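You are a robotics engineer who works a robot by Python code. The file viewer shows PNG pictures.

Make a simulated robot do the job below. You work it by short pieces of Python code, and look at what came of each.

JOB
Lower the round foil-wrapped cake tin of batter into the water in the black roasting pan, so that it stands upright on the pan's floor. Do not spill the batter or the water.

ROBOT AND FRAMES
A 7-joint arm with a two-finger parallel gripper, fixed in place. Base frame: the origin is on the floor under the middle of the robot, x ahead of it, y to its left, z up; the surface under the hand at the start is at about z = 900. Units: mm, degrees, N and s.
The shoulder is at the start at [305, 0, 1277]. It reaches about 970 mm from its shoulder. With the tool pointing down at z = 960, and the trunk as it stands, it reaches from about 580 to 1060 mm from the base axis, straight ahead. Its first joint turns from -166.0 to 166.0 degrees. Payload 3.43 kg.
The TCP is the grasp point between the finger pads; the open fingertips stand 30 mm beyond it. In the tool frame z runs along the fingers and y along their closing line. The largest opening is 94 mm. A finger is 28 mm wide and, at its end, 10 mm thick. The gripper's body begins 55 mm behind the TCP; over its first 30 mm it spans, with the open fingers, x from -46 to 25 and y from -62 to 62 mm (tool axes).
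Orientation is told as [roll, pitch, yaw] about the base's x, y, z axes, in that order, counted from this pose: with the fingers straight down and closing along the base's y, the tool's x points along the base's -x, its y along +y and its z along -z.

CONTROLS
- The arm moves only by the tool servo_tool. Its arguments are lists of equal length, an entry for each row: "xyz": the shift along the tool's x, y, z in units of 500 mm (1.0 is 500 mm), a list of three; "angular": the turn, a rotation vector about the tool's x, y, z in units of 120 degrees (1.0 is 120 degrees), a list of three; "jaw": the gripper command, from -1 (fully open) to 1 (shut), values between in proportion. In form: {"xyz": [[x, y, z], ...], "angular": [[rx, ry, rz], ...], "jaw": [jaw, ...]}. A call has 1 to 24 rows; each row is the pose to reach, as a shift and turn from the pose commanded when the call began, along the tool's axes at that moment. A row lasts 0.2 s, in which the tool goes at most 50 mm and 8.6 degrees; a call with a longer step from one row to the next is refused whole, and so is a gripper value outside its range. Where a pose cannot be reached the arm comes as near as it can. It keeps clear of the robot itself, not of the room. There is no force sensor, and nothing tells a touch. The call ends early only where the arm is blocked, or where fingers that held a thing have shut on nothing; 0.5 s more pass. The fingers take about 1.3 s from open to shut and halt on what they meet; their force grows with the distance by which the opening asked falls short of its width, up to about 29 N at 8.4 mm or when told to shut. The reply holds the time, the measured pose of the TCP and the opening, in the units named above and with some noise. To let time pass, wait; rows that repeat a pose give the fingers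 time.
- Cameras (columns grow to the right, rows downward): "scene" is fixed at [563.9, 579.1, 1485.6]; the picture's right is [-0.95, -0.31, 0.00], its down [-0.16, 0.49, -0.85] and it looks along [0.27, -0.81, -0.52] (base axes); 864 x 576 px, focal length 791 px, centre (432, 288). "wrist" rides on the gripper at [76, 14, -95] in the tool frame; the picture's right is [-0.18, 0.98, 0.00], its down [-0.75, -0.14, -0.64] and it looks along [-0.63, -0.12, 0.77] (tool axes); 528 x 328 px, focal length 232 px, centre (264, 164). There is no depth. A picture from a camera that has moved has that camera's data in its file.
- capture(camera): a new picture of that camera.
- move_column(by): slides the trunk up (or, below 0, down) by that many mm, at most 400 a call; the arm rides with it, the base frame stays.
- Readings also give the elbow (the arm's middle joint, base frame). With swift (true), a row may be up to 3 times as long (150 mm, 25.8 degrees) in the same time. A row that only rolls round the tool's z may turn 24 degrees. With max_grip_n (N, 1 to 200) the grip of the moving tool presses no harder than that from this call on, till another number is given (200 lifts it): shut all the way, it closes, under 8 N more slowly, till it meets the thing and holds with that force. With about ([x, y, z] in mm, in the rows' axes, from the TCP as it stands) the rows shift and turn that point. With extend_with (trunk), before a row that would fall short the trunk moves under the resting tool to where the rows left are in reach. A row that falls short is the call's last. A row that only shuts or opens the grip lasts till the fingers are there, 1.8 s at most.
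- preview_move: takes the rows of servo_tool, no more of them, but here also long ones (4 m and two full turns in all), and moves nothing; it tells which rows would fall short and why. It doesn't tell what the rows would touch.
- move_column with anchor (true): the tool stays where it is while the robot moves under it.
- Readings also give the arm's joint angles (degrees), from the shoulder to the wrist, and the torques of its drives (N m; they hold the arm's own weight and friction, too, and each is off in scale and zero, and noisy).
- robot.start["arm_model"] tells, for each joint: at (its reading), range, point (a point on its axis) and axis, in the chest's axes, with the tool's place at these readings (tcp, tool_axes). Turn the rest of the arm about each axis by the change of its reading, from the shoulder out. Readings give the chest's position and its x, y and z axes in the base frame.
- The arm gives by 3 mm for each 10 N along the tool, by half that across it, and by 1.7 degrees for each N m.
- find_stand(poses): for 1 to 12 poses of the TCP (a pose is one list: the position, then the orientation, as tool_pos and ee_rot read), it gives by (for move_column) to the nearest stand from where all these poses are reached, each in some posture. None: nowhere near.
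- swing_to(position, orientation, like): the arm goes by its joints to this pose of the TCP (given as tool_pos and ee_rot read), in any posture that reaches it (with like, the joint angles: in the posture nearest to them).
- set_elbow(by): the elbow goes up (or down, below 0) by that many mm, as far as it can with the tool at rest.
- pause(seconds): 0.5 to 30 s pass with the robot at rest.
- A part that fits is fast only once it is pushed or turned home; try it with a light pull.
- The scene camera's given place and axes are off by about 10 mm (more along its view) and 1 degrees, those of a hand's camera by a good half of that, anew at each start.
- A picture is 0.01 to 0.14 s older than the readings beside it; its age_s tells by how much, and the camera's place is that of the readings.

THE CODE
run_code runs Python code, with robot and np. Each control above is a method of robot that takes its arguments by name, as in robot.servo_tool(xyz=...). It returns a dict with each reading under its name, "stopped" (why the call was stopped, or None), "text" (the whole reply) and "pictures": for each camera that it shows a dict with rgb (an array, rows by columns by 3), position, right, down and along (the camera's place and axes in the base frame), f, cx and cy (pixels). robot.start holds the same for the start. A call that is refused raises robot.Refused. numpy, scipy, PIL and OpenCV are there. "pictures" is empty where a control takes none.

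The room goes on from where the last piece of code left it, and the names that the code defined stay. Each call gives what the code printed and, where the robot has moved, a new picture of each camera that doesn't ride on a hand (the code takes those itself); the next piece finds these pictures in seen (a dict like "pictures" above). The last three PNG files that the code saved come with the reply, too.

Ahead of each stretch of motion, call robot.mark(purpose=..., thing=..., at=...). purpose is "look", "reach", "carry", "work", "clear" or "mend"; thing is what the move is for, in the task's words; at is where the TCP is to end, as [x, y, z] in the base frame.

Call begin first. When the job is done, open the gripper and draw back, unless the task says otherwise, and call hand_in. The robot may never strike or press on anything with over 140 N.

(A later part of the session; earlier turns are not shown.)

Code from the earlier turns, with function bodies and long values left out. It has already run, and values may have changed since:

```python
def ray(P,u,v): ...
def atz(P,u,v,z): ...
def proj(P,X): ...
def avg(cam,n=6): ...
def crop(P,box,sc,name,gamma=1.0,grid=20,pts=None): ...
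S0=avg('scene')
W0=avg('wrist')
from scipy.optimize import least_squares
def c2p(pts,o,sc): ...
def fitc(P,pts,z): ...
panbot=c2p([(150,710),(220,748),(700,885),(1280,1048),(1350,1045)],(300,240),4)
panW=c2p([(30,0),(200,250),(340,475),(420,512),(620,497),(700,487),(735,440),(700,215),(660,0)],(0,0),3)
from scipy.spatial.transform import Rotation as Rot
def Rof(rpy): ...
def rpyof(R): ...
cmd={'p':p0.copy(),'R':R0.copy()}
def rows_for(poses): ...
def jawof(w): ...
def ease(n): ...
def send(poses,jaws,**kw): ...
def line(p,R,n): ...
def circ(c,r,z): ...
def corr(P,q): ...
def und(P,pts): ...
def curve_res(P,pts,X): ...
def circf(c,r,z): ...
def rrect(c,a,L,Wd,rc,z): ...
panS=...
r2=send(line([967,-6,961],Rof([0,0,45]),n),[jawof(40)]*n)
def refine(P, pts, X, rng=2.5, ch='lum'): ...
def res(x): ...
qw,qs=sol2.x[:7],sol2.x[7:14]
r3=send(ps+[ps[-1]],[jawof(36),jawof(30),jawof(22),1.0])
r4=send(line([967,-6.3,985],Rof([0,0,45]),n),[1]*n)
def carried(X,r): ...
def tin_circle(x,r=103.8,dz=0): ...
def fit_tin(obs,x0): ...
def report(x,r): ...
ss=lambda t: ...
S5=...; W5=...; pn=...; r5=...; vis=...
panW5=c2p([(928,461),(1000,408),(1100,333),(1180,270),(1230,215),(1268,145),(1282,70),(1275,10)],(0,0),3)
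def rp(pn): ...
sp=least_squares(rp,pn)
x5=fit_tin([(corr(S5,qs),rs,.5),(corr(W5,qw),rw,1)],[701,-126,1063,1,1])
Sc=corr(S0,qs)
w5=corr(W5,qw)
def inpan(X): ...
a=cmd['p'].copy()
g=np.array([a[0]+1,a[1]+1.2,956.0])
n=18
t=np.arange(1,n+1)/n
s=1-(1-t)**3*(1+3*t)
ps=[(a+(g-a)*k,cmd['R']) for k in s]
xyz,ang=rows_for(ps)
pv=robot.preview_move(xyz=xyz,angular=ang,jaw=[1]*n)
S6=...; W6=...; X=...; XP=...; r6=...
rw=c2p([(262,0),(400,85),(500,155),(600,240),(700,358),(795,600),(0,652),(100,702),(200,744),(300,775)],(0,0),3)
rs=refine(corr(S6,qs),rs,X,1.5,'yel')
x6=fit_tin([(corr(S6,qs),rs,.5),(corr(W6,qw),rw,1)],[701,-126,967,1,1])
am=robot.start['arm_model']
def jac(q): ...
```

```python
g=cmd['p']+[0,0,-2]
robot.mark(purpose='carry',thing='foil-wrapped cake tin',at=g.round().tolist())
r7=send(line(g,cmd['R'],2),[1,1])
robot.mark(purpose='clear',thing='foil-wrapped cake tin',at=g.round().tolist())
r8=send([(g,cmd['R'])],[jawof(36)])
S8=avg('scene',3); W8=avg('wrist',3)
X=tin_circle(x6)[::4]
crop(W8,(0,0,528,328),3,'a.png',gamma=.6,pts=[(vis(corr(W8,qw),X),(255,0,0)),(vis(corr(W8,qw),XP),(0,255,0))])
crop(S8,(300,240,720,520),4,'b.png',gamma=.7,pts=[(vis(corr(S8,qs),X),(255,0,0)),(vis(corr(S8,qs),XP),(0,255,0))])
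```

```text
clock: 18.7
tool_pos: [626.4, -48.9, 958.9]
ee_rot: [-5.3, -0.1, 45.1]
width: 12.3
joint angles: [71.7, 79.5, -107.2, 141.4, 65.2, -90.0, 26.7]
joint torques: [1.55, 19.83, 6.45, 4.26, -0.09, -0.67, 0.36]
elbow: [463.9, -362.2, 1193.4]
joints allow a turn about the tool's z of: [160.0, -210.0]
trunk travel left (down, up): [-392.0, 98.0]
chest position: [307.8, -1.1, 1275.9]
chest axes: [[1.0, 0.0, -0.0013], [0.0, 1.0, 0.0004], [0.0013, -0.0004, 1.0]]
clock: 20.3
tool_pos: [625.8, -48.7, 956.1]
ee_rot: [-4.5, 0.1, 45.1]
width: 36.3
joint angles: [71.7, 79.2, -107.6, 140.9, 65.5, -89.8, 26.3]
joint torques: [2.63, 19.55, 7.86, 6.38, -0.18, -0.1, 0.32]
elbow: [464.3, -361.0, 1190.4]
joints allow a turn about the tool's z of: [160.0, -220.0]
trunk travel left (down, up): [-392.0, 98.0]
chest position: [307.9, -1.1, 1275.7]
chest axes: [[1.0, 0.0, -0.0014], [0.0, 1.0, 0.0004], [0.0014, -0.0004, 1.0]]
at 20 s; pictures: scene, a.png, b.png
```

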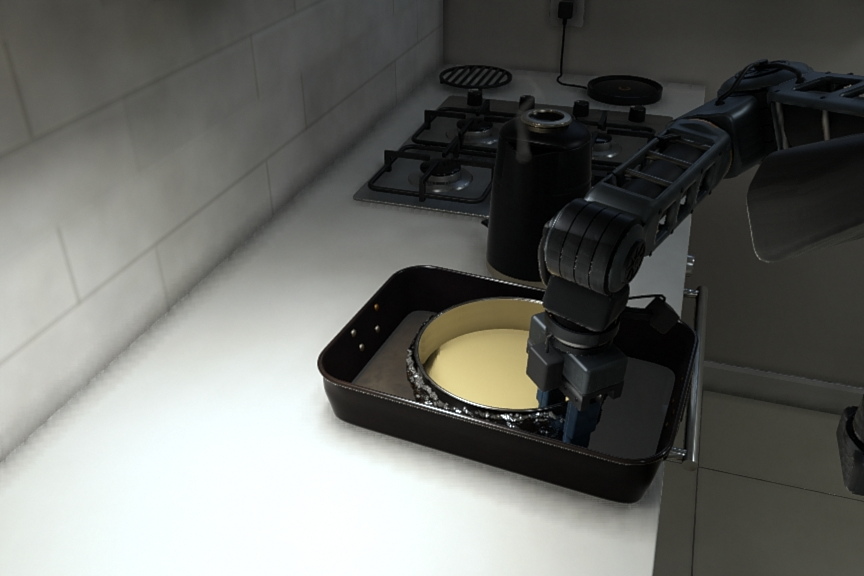

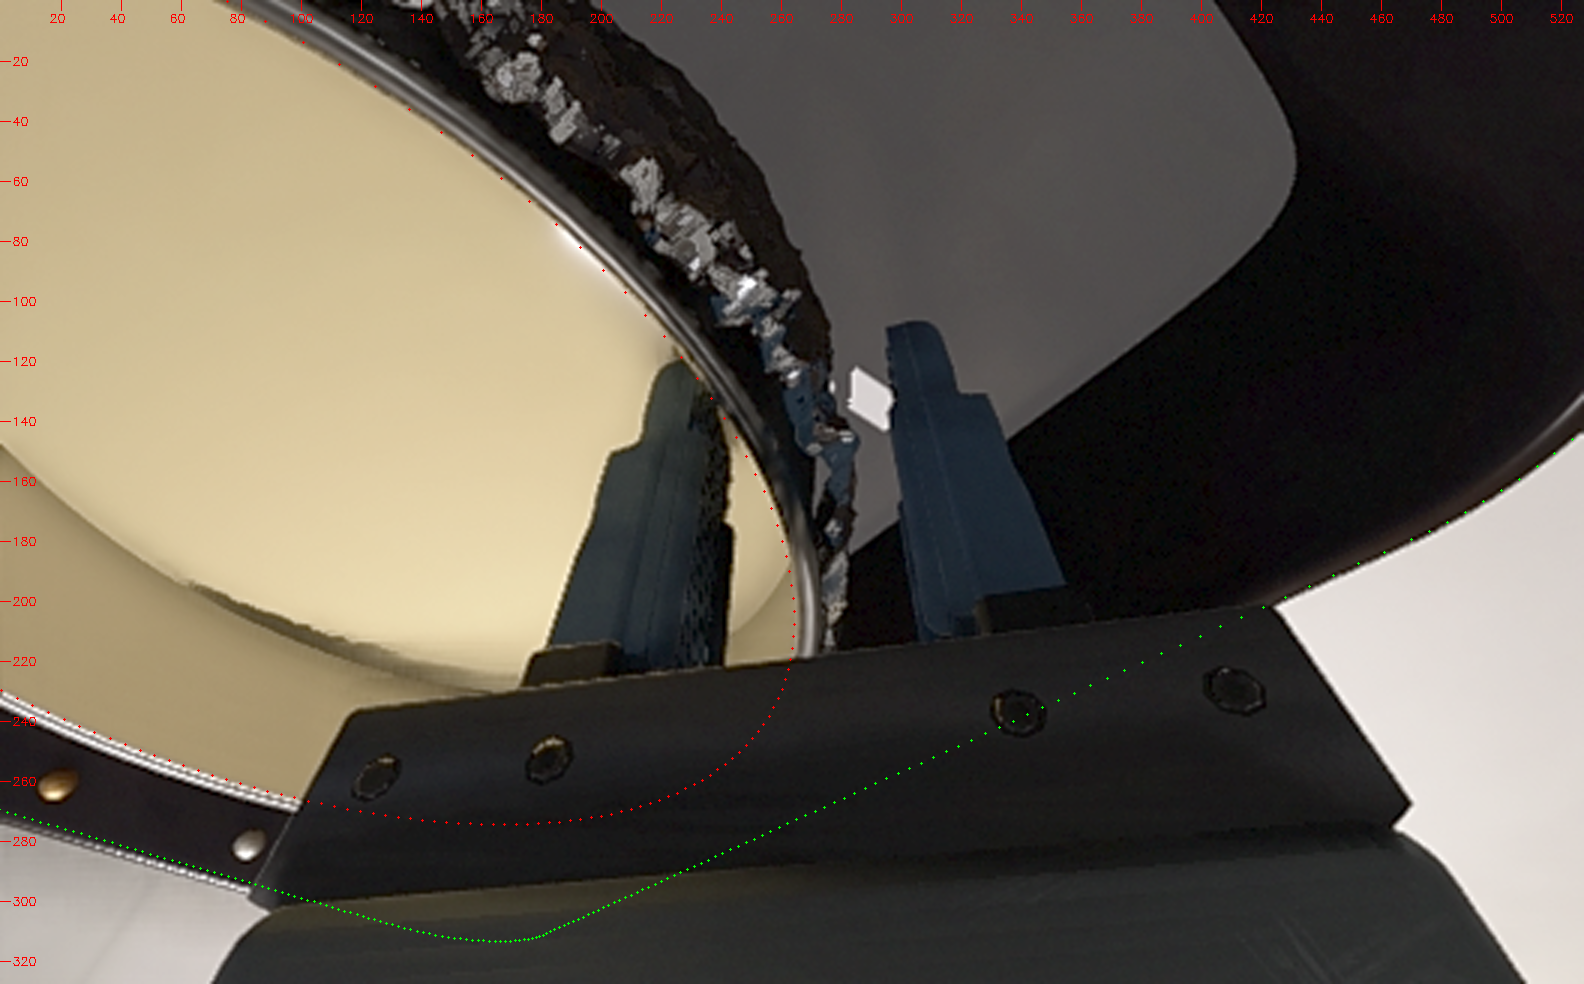

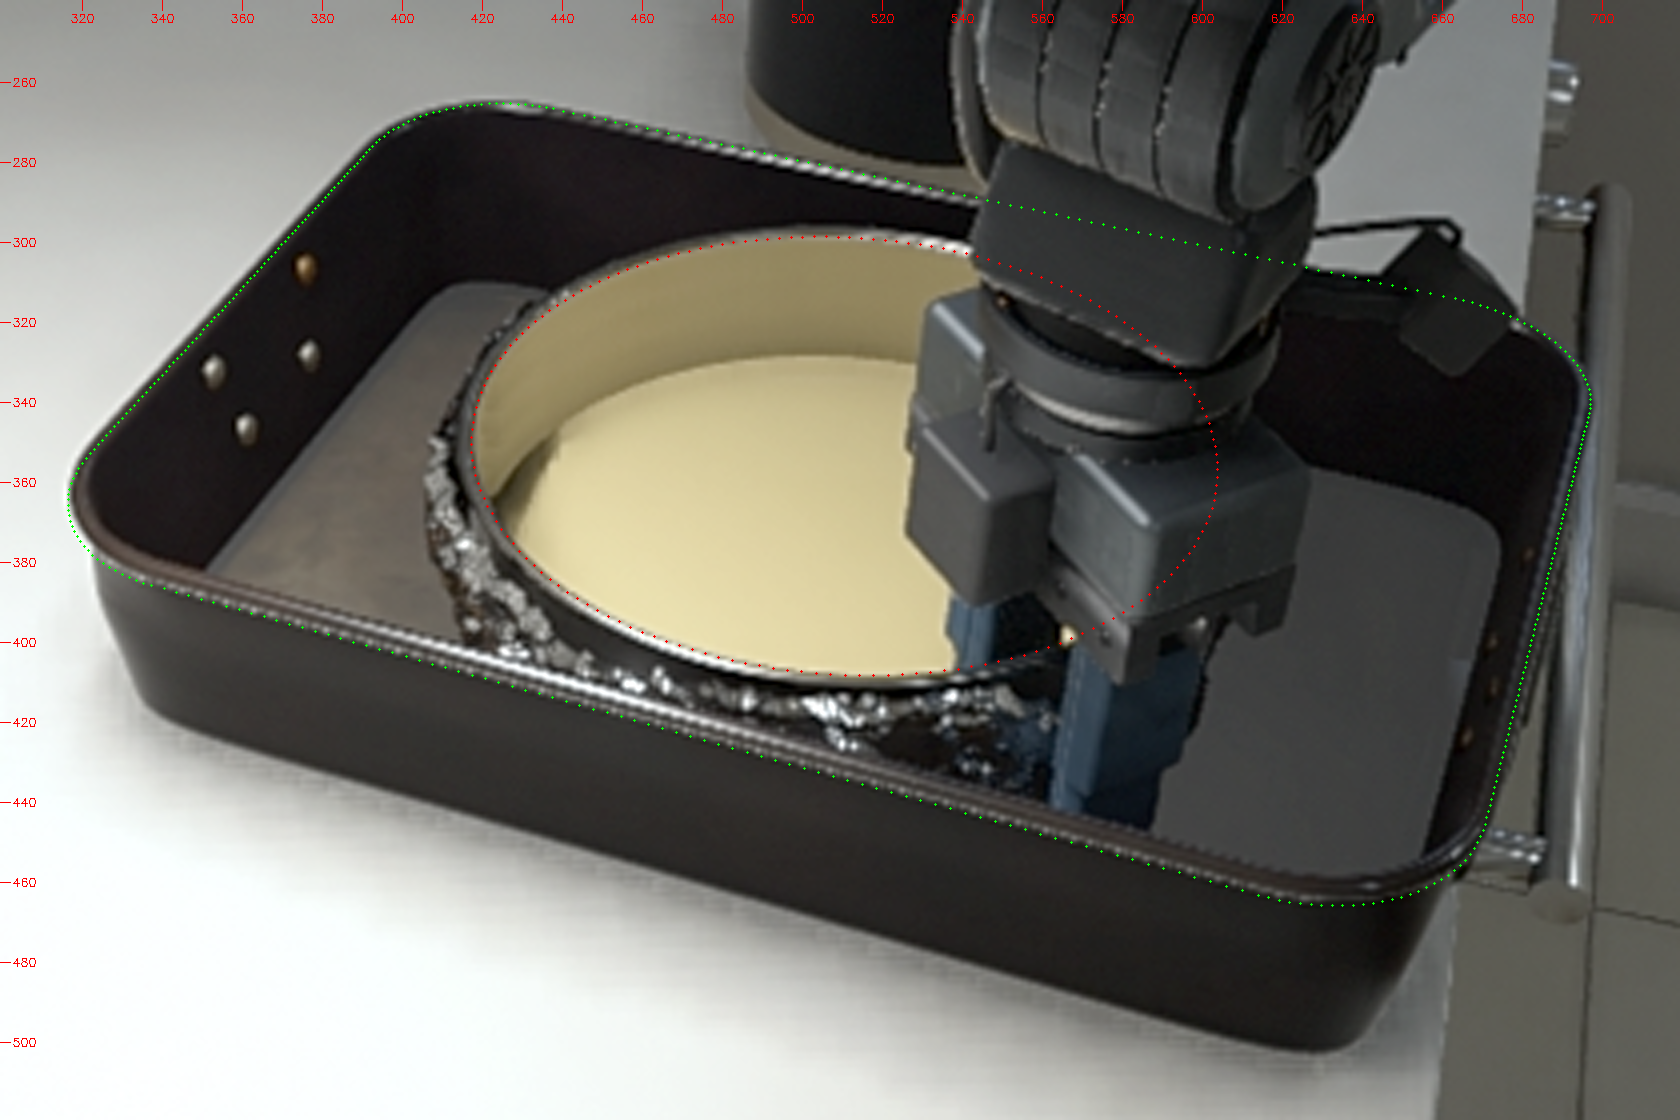

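```python
g=np.array([cmd['p'][0],cmd['p'][1],1140.]); n=10
ps=line(g,Rof([0,0,45]),n)
jw=[jawof(36) if p[2]<1030 else -1 for p,R in ps]
xyz,ang=rows_for(ps); pv=robot.preview_move(xyz=xyz,angular=ang,jaw=jw); print(pv['text'])
if pv['text'].startswith('every'):
    robot.mark(purpose='clear',thing='foil-wrapped cake tin',at=g.round().tolist())
    r9=send(ps,jw)
    S9=avg('scene',3); W9=avg('wrist',3)
    crop(W9,(0,0,528,328),3,'a.png',gamma=.6,pts=[(vis(corr(W9,qw),X),(255,0,0)),(vis(corr(W9,qw),XP),(0,255,0))])
    crop(S9,(300,240,720,520),4,'b.png',gamma=.7,pts=[(vis(corr(S9,qs),X),(255,0,0)),(vis(corr(S9,qs),XP),(0,255,0))])
```

```text
every row is in reach
clock: 22.8
tool_pos: [625.6, -48.2, 1140.1]
ee_rot: [-0.2, 0.2, 45.0]
width: 94.0
joint angles: [71.3, 92.4, -77.0, 140.9, 101.4, -96.4, 25.4]
joint torques: [1.7, 21.1, 9.09, -0.84, 0.05, -0.09, 0.27]
elbow: [471.6, -366.9, 1299.3]
joints allow a turn about the tool's z of: [150.0, -200.0]
trunk travel left (down, up): [-392.0, 98.0]
chest position: [307.5, 0.1, 1275.3]
chest axes: [[1.0, 0.0, -0.0014], [0.0, 1.0, 0.0004], [0.0014, -0.0004, 1.0]]
at 23 s; pictures: scene, a.png, b.png
```

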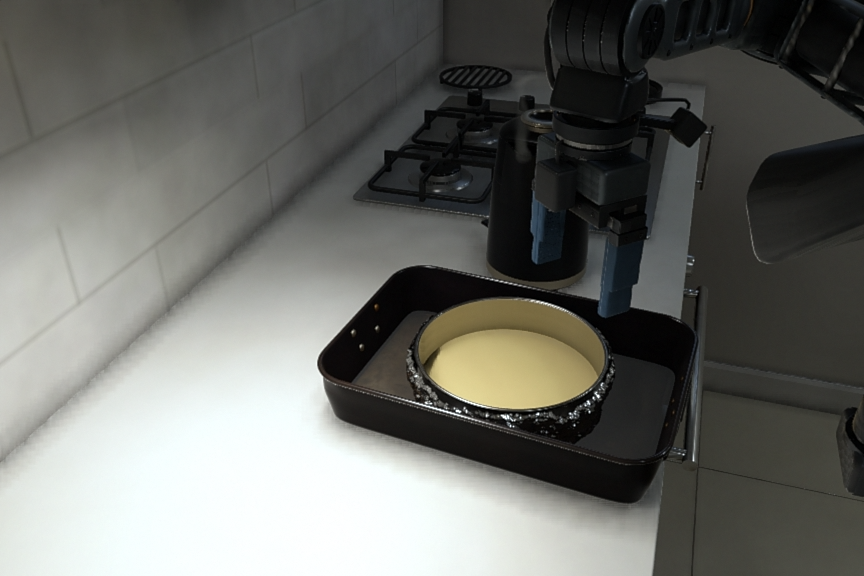

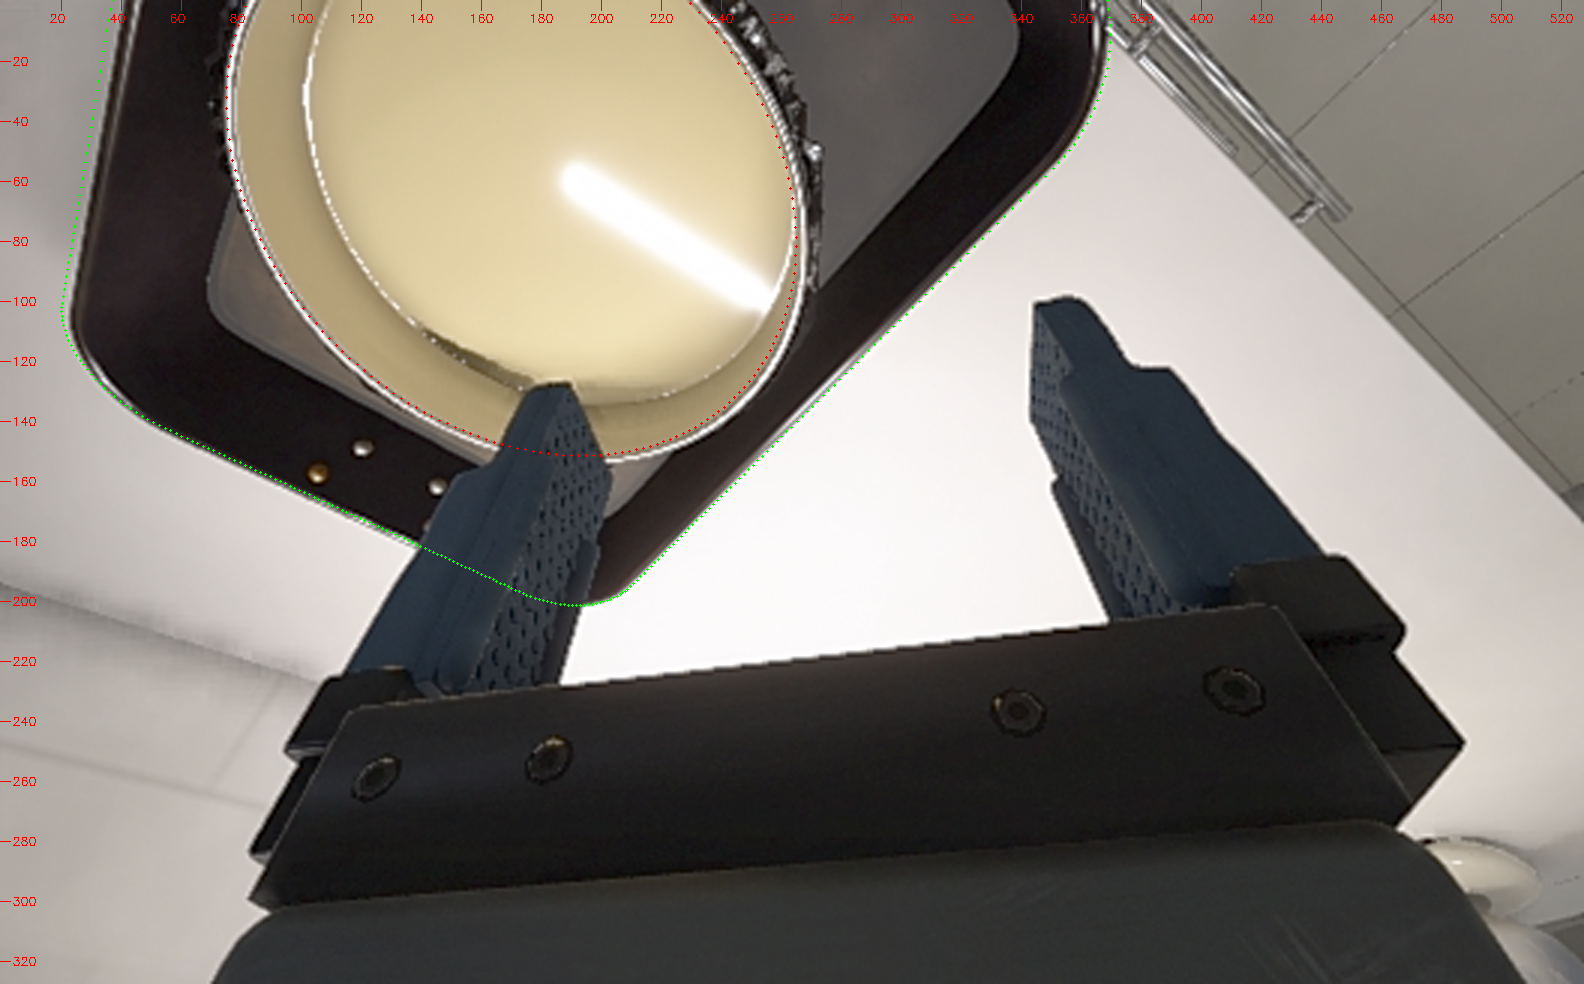

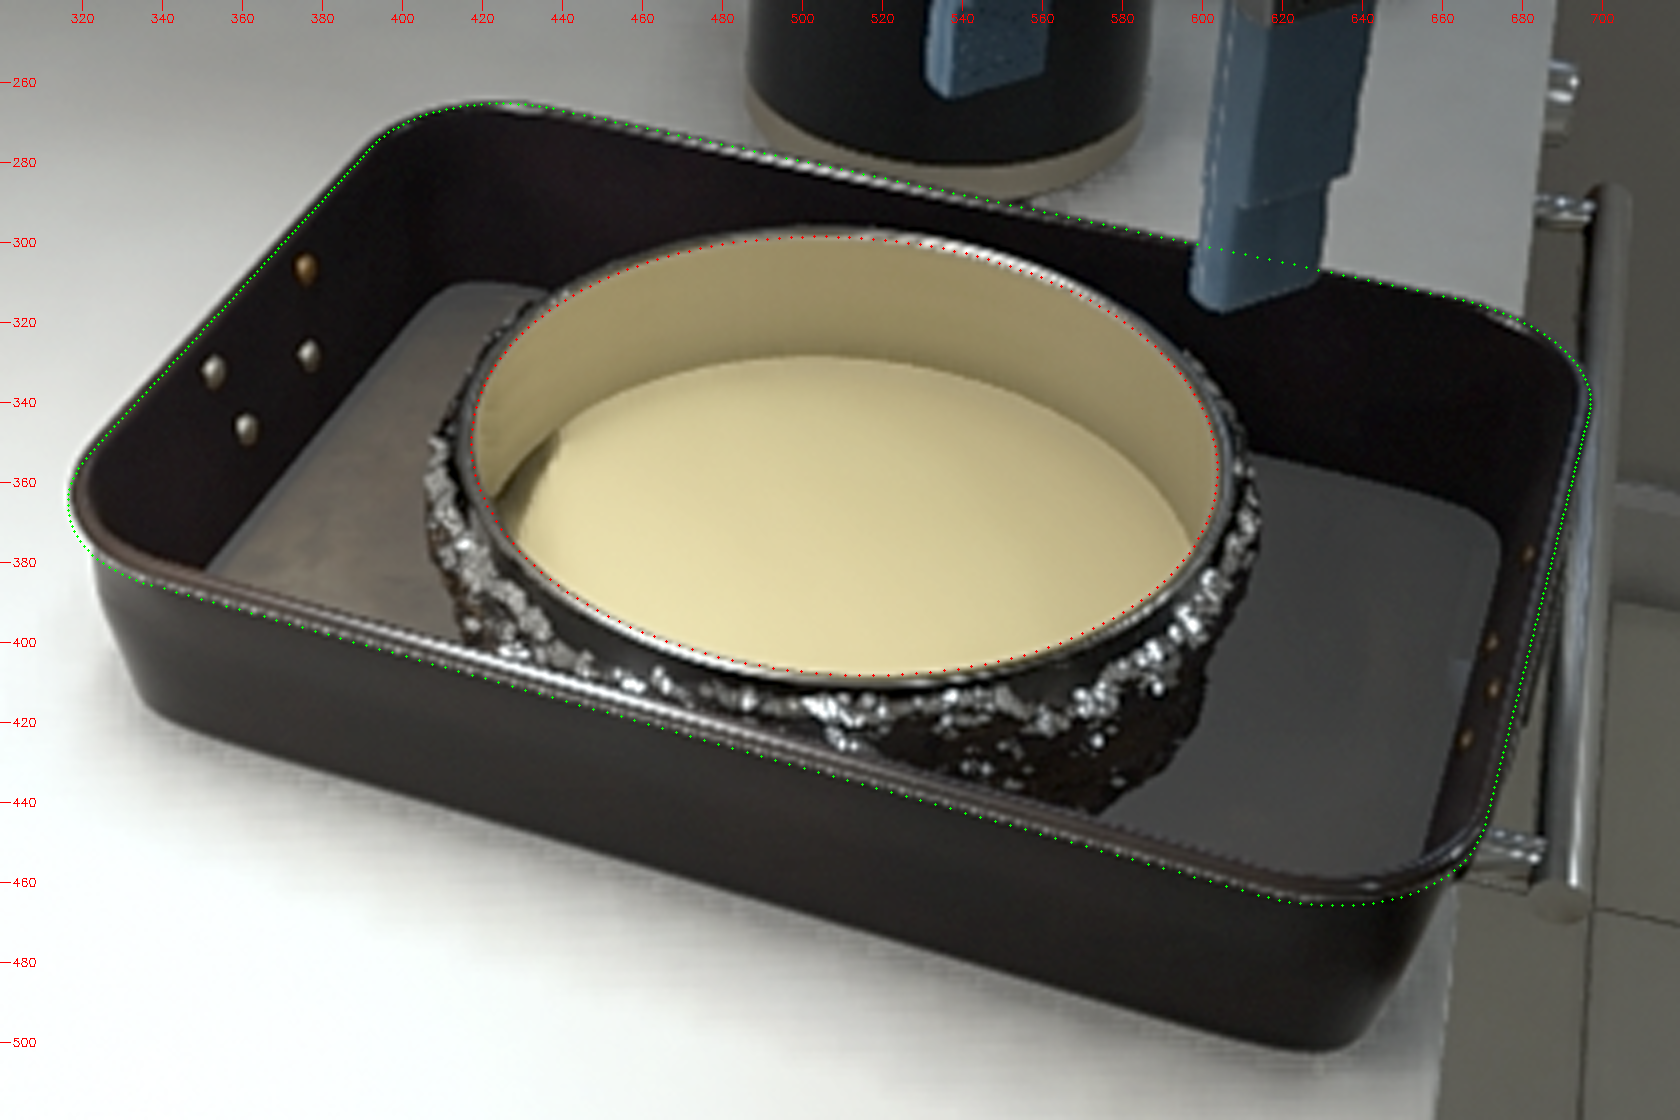

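Request:
hand_in()

```text
Handed in.
```

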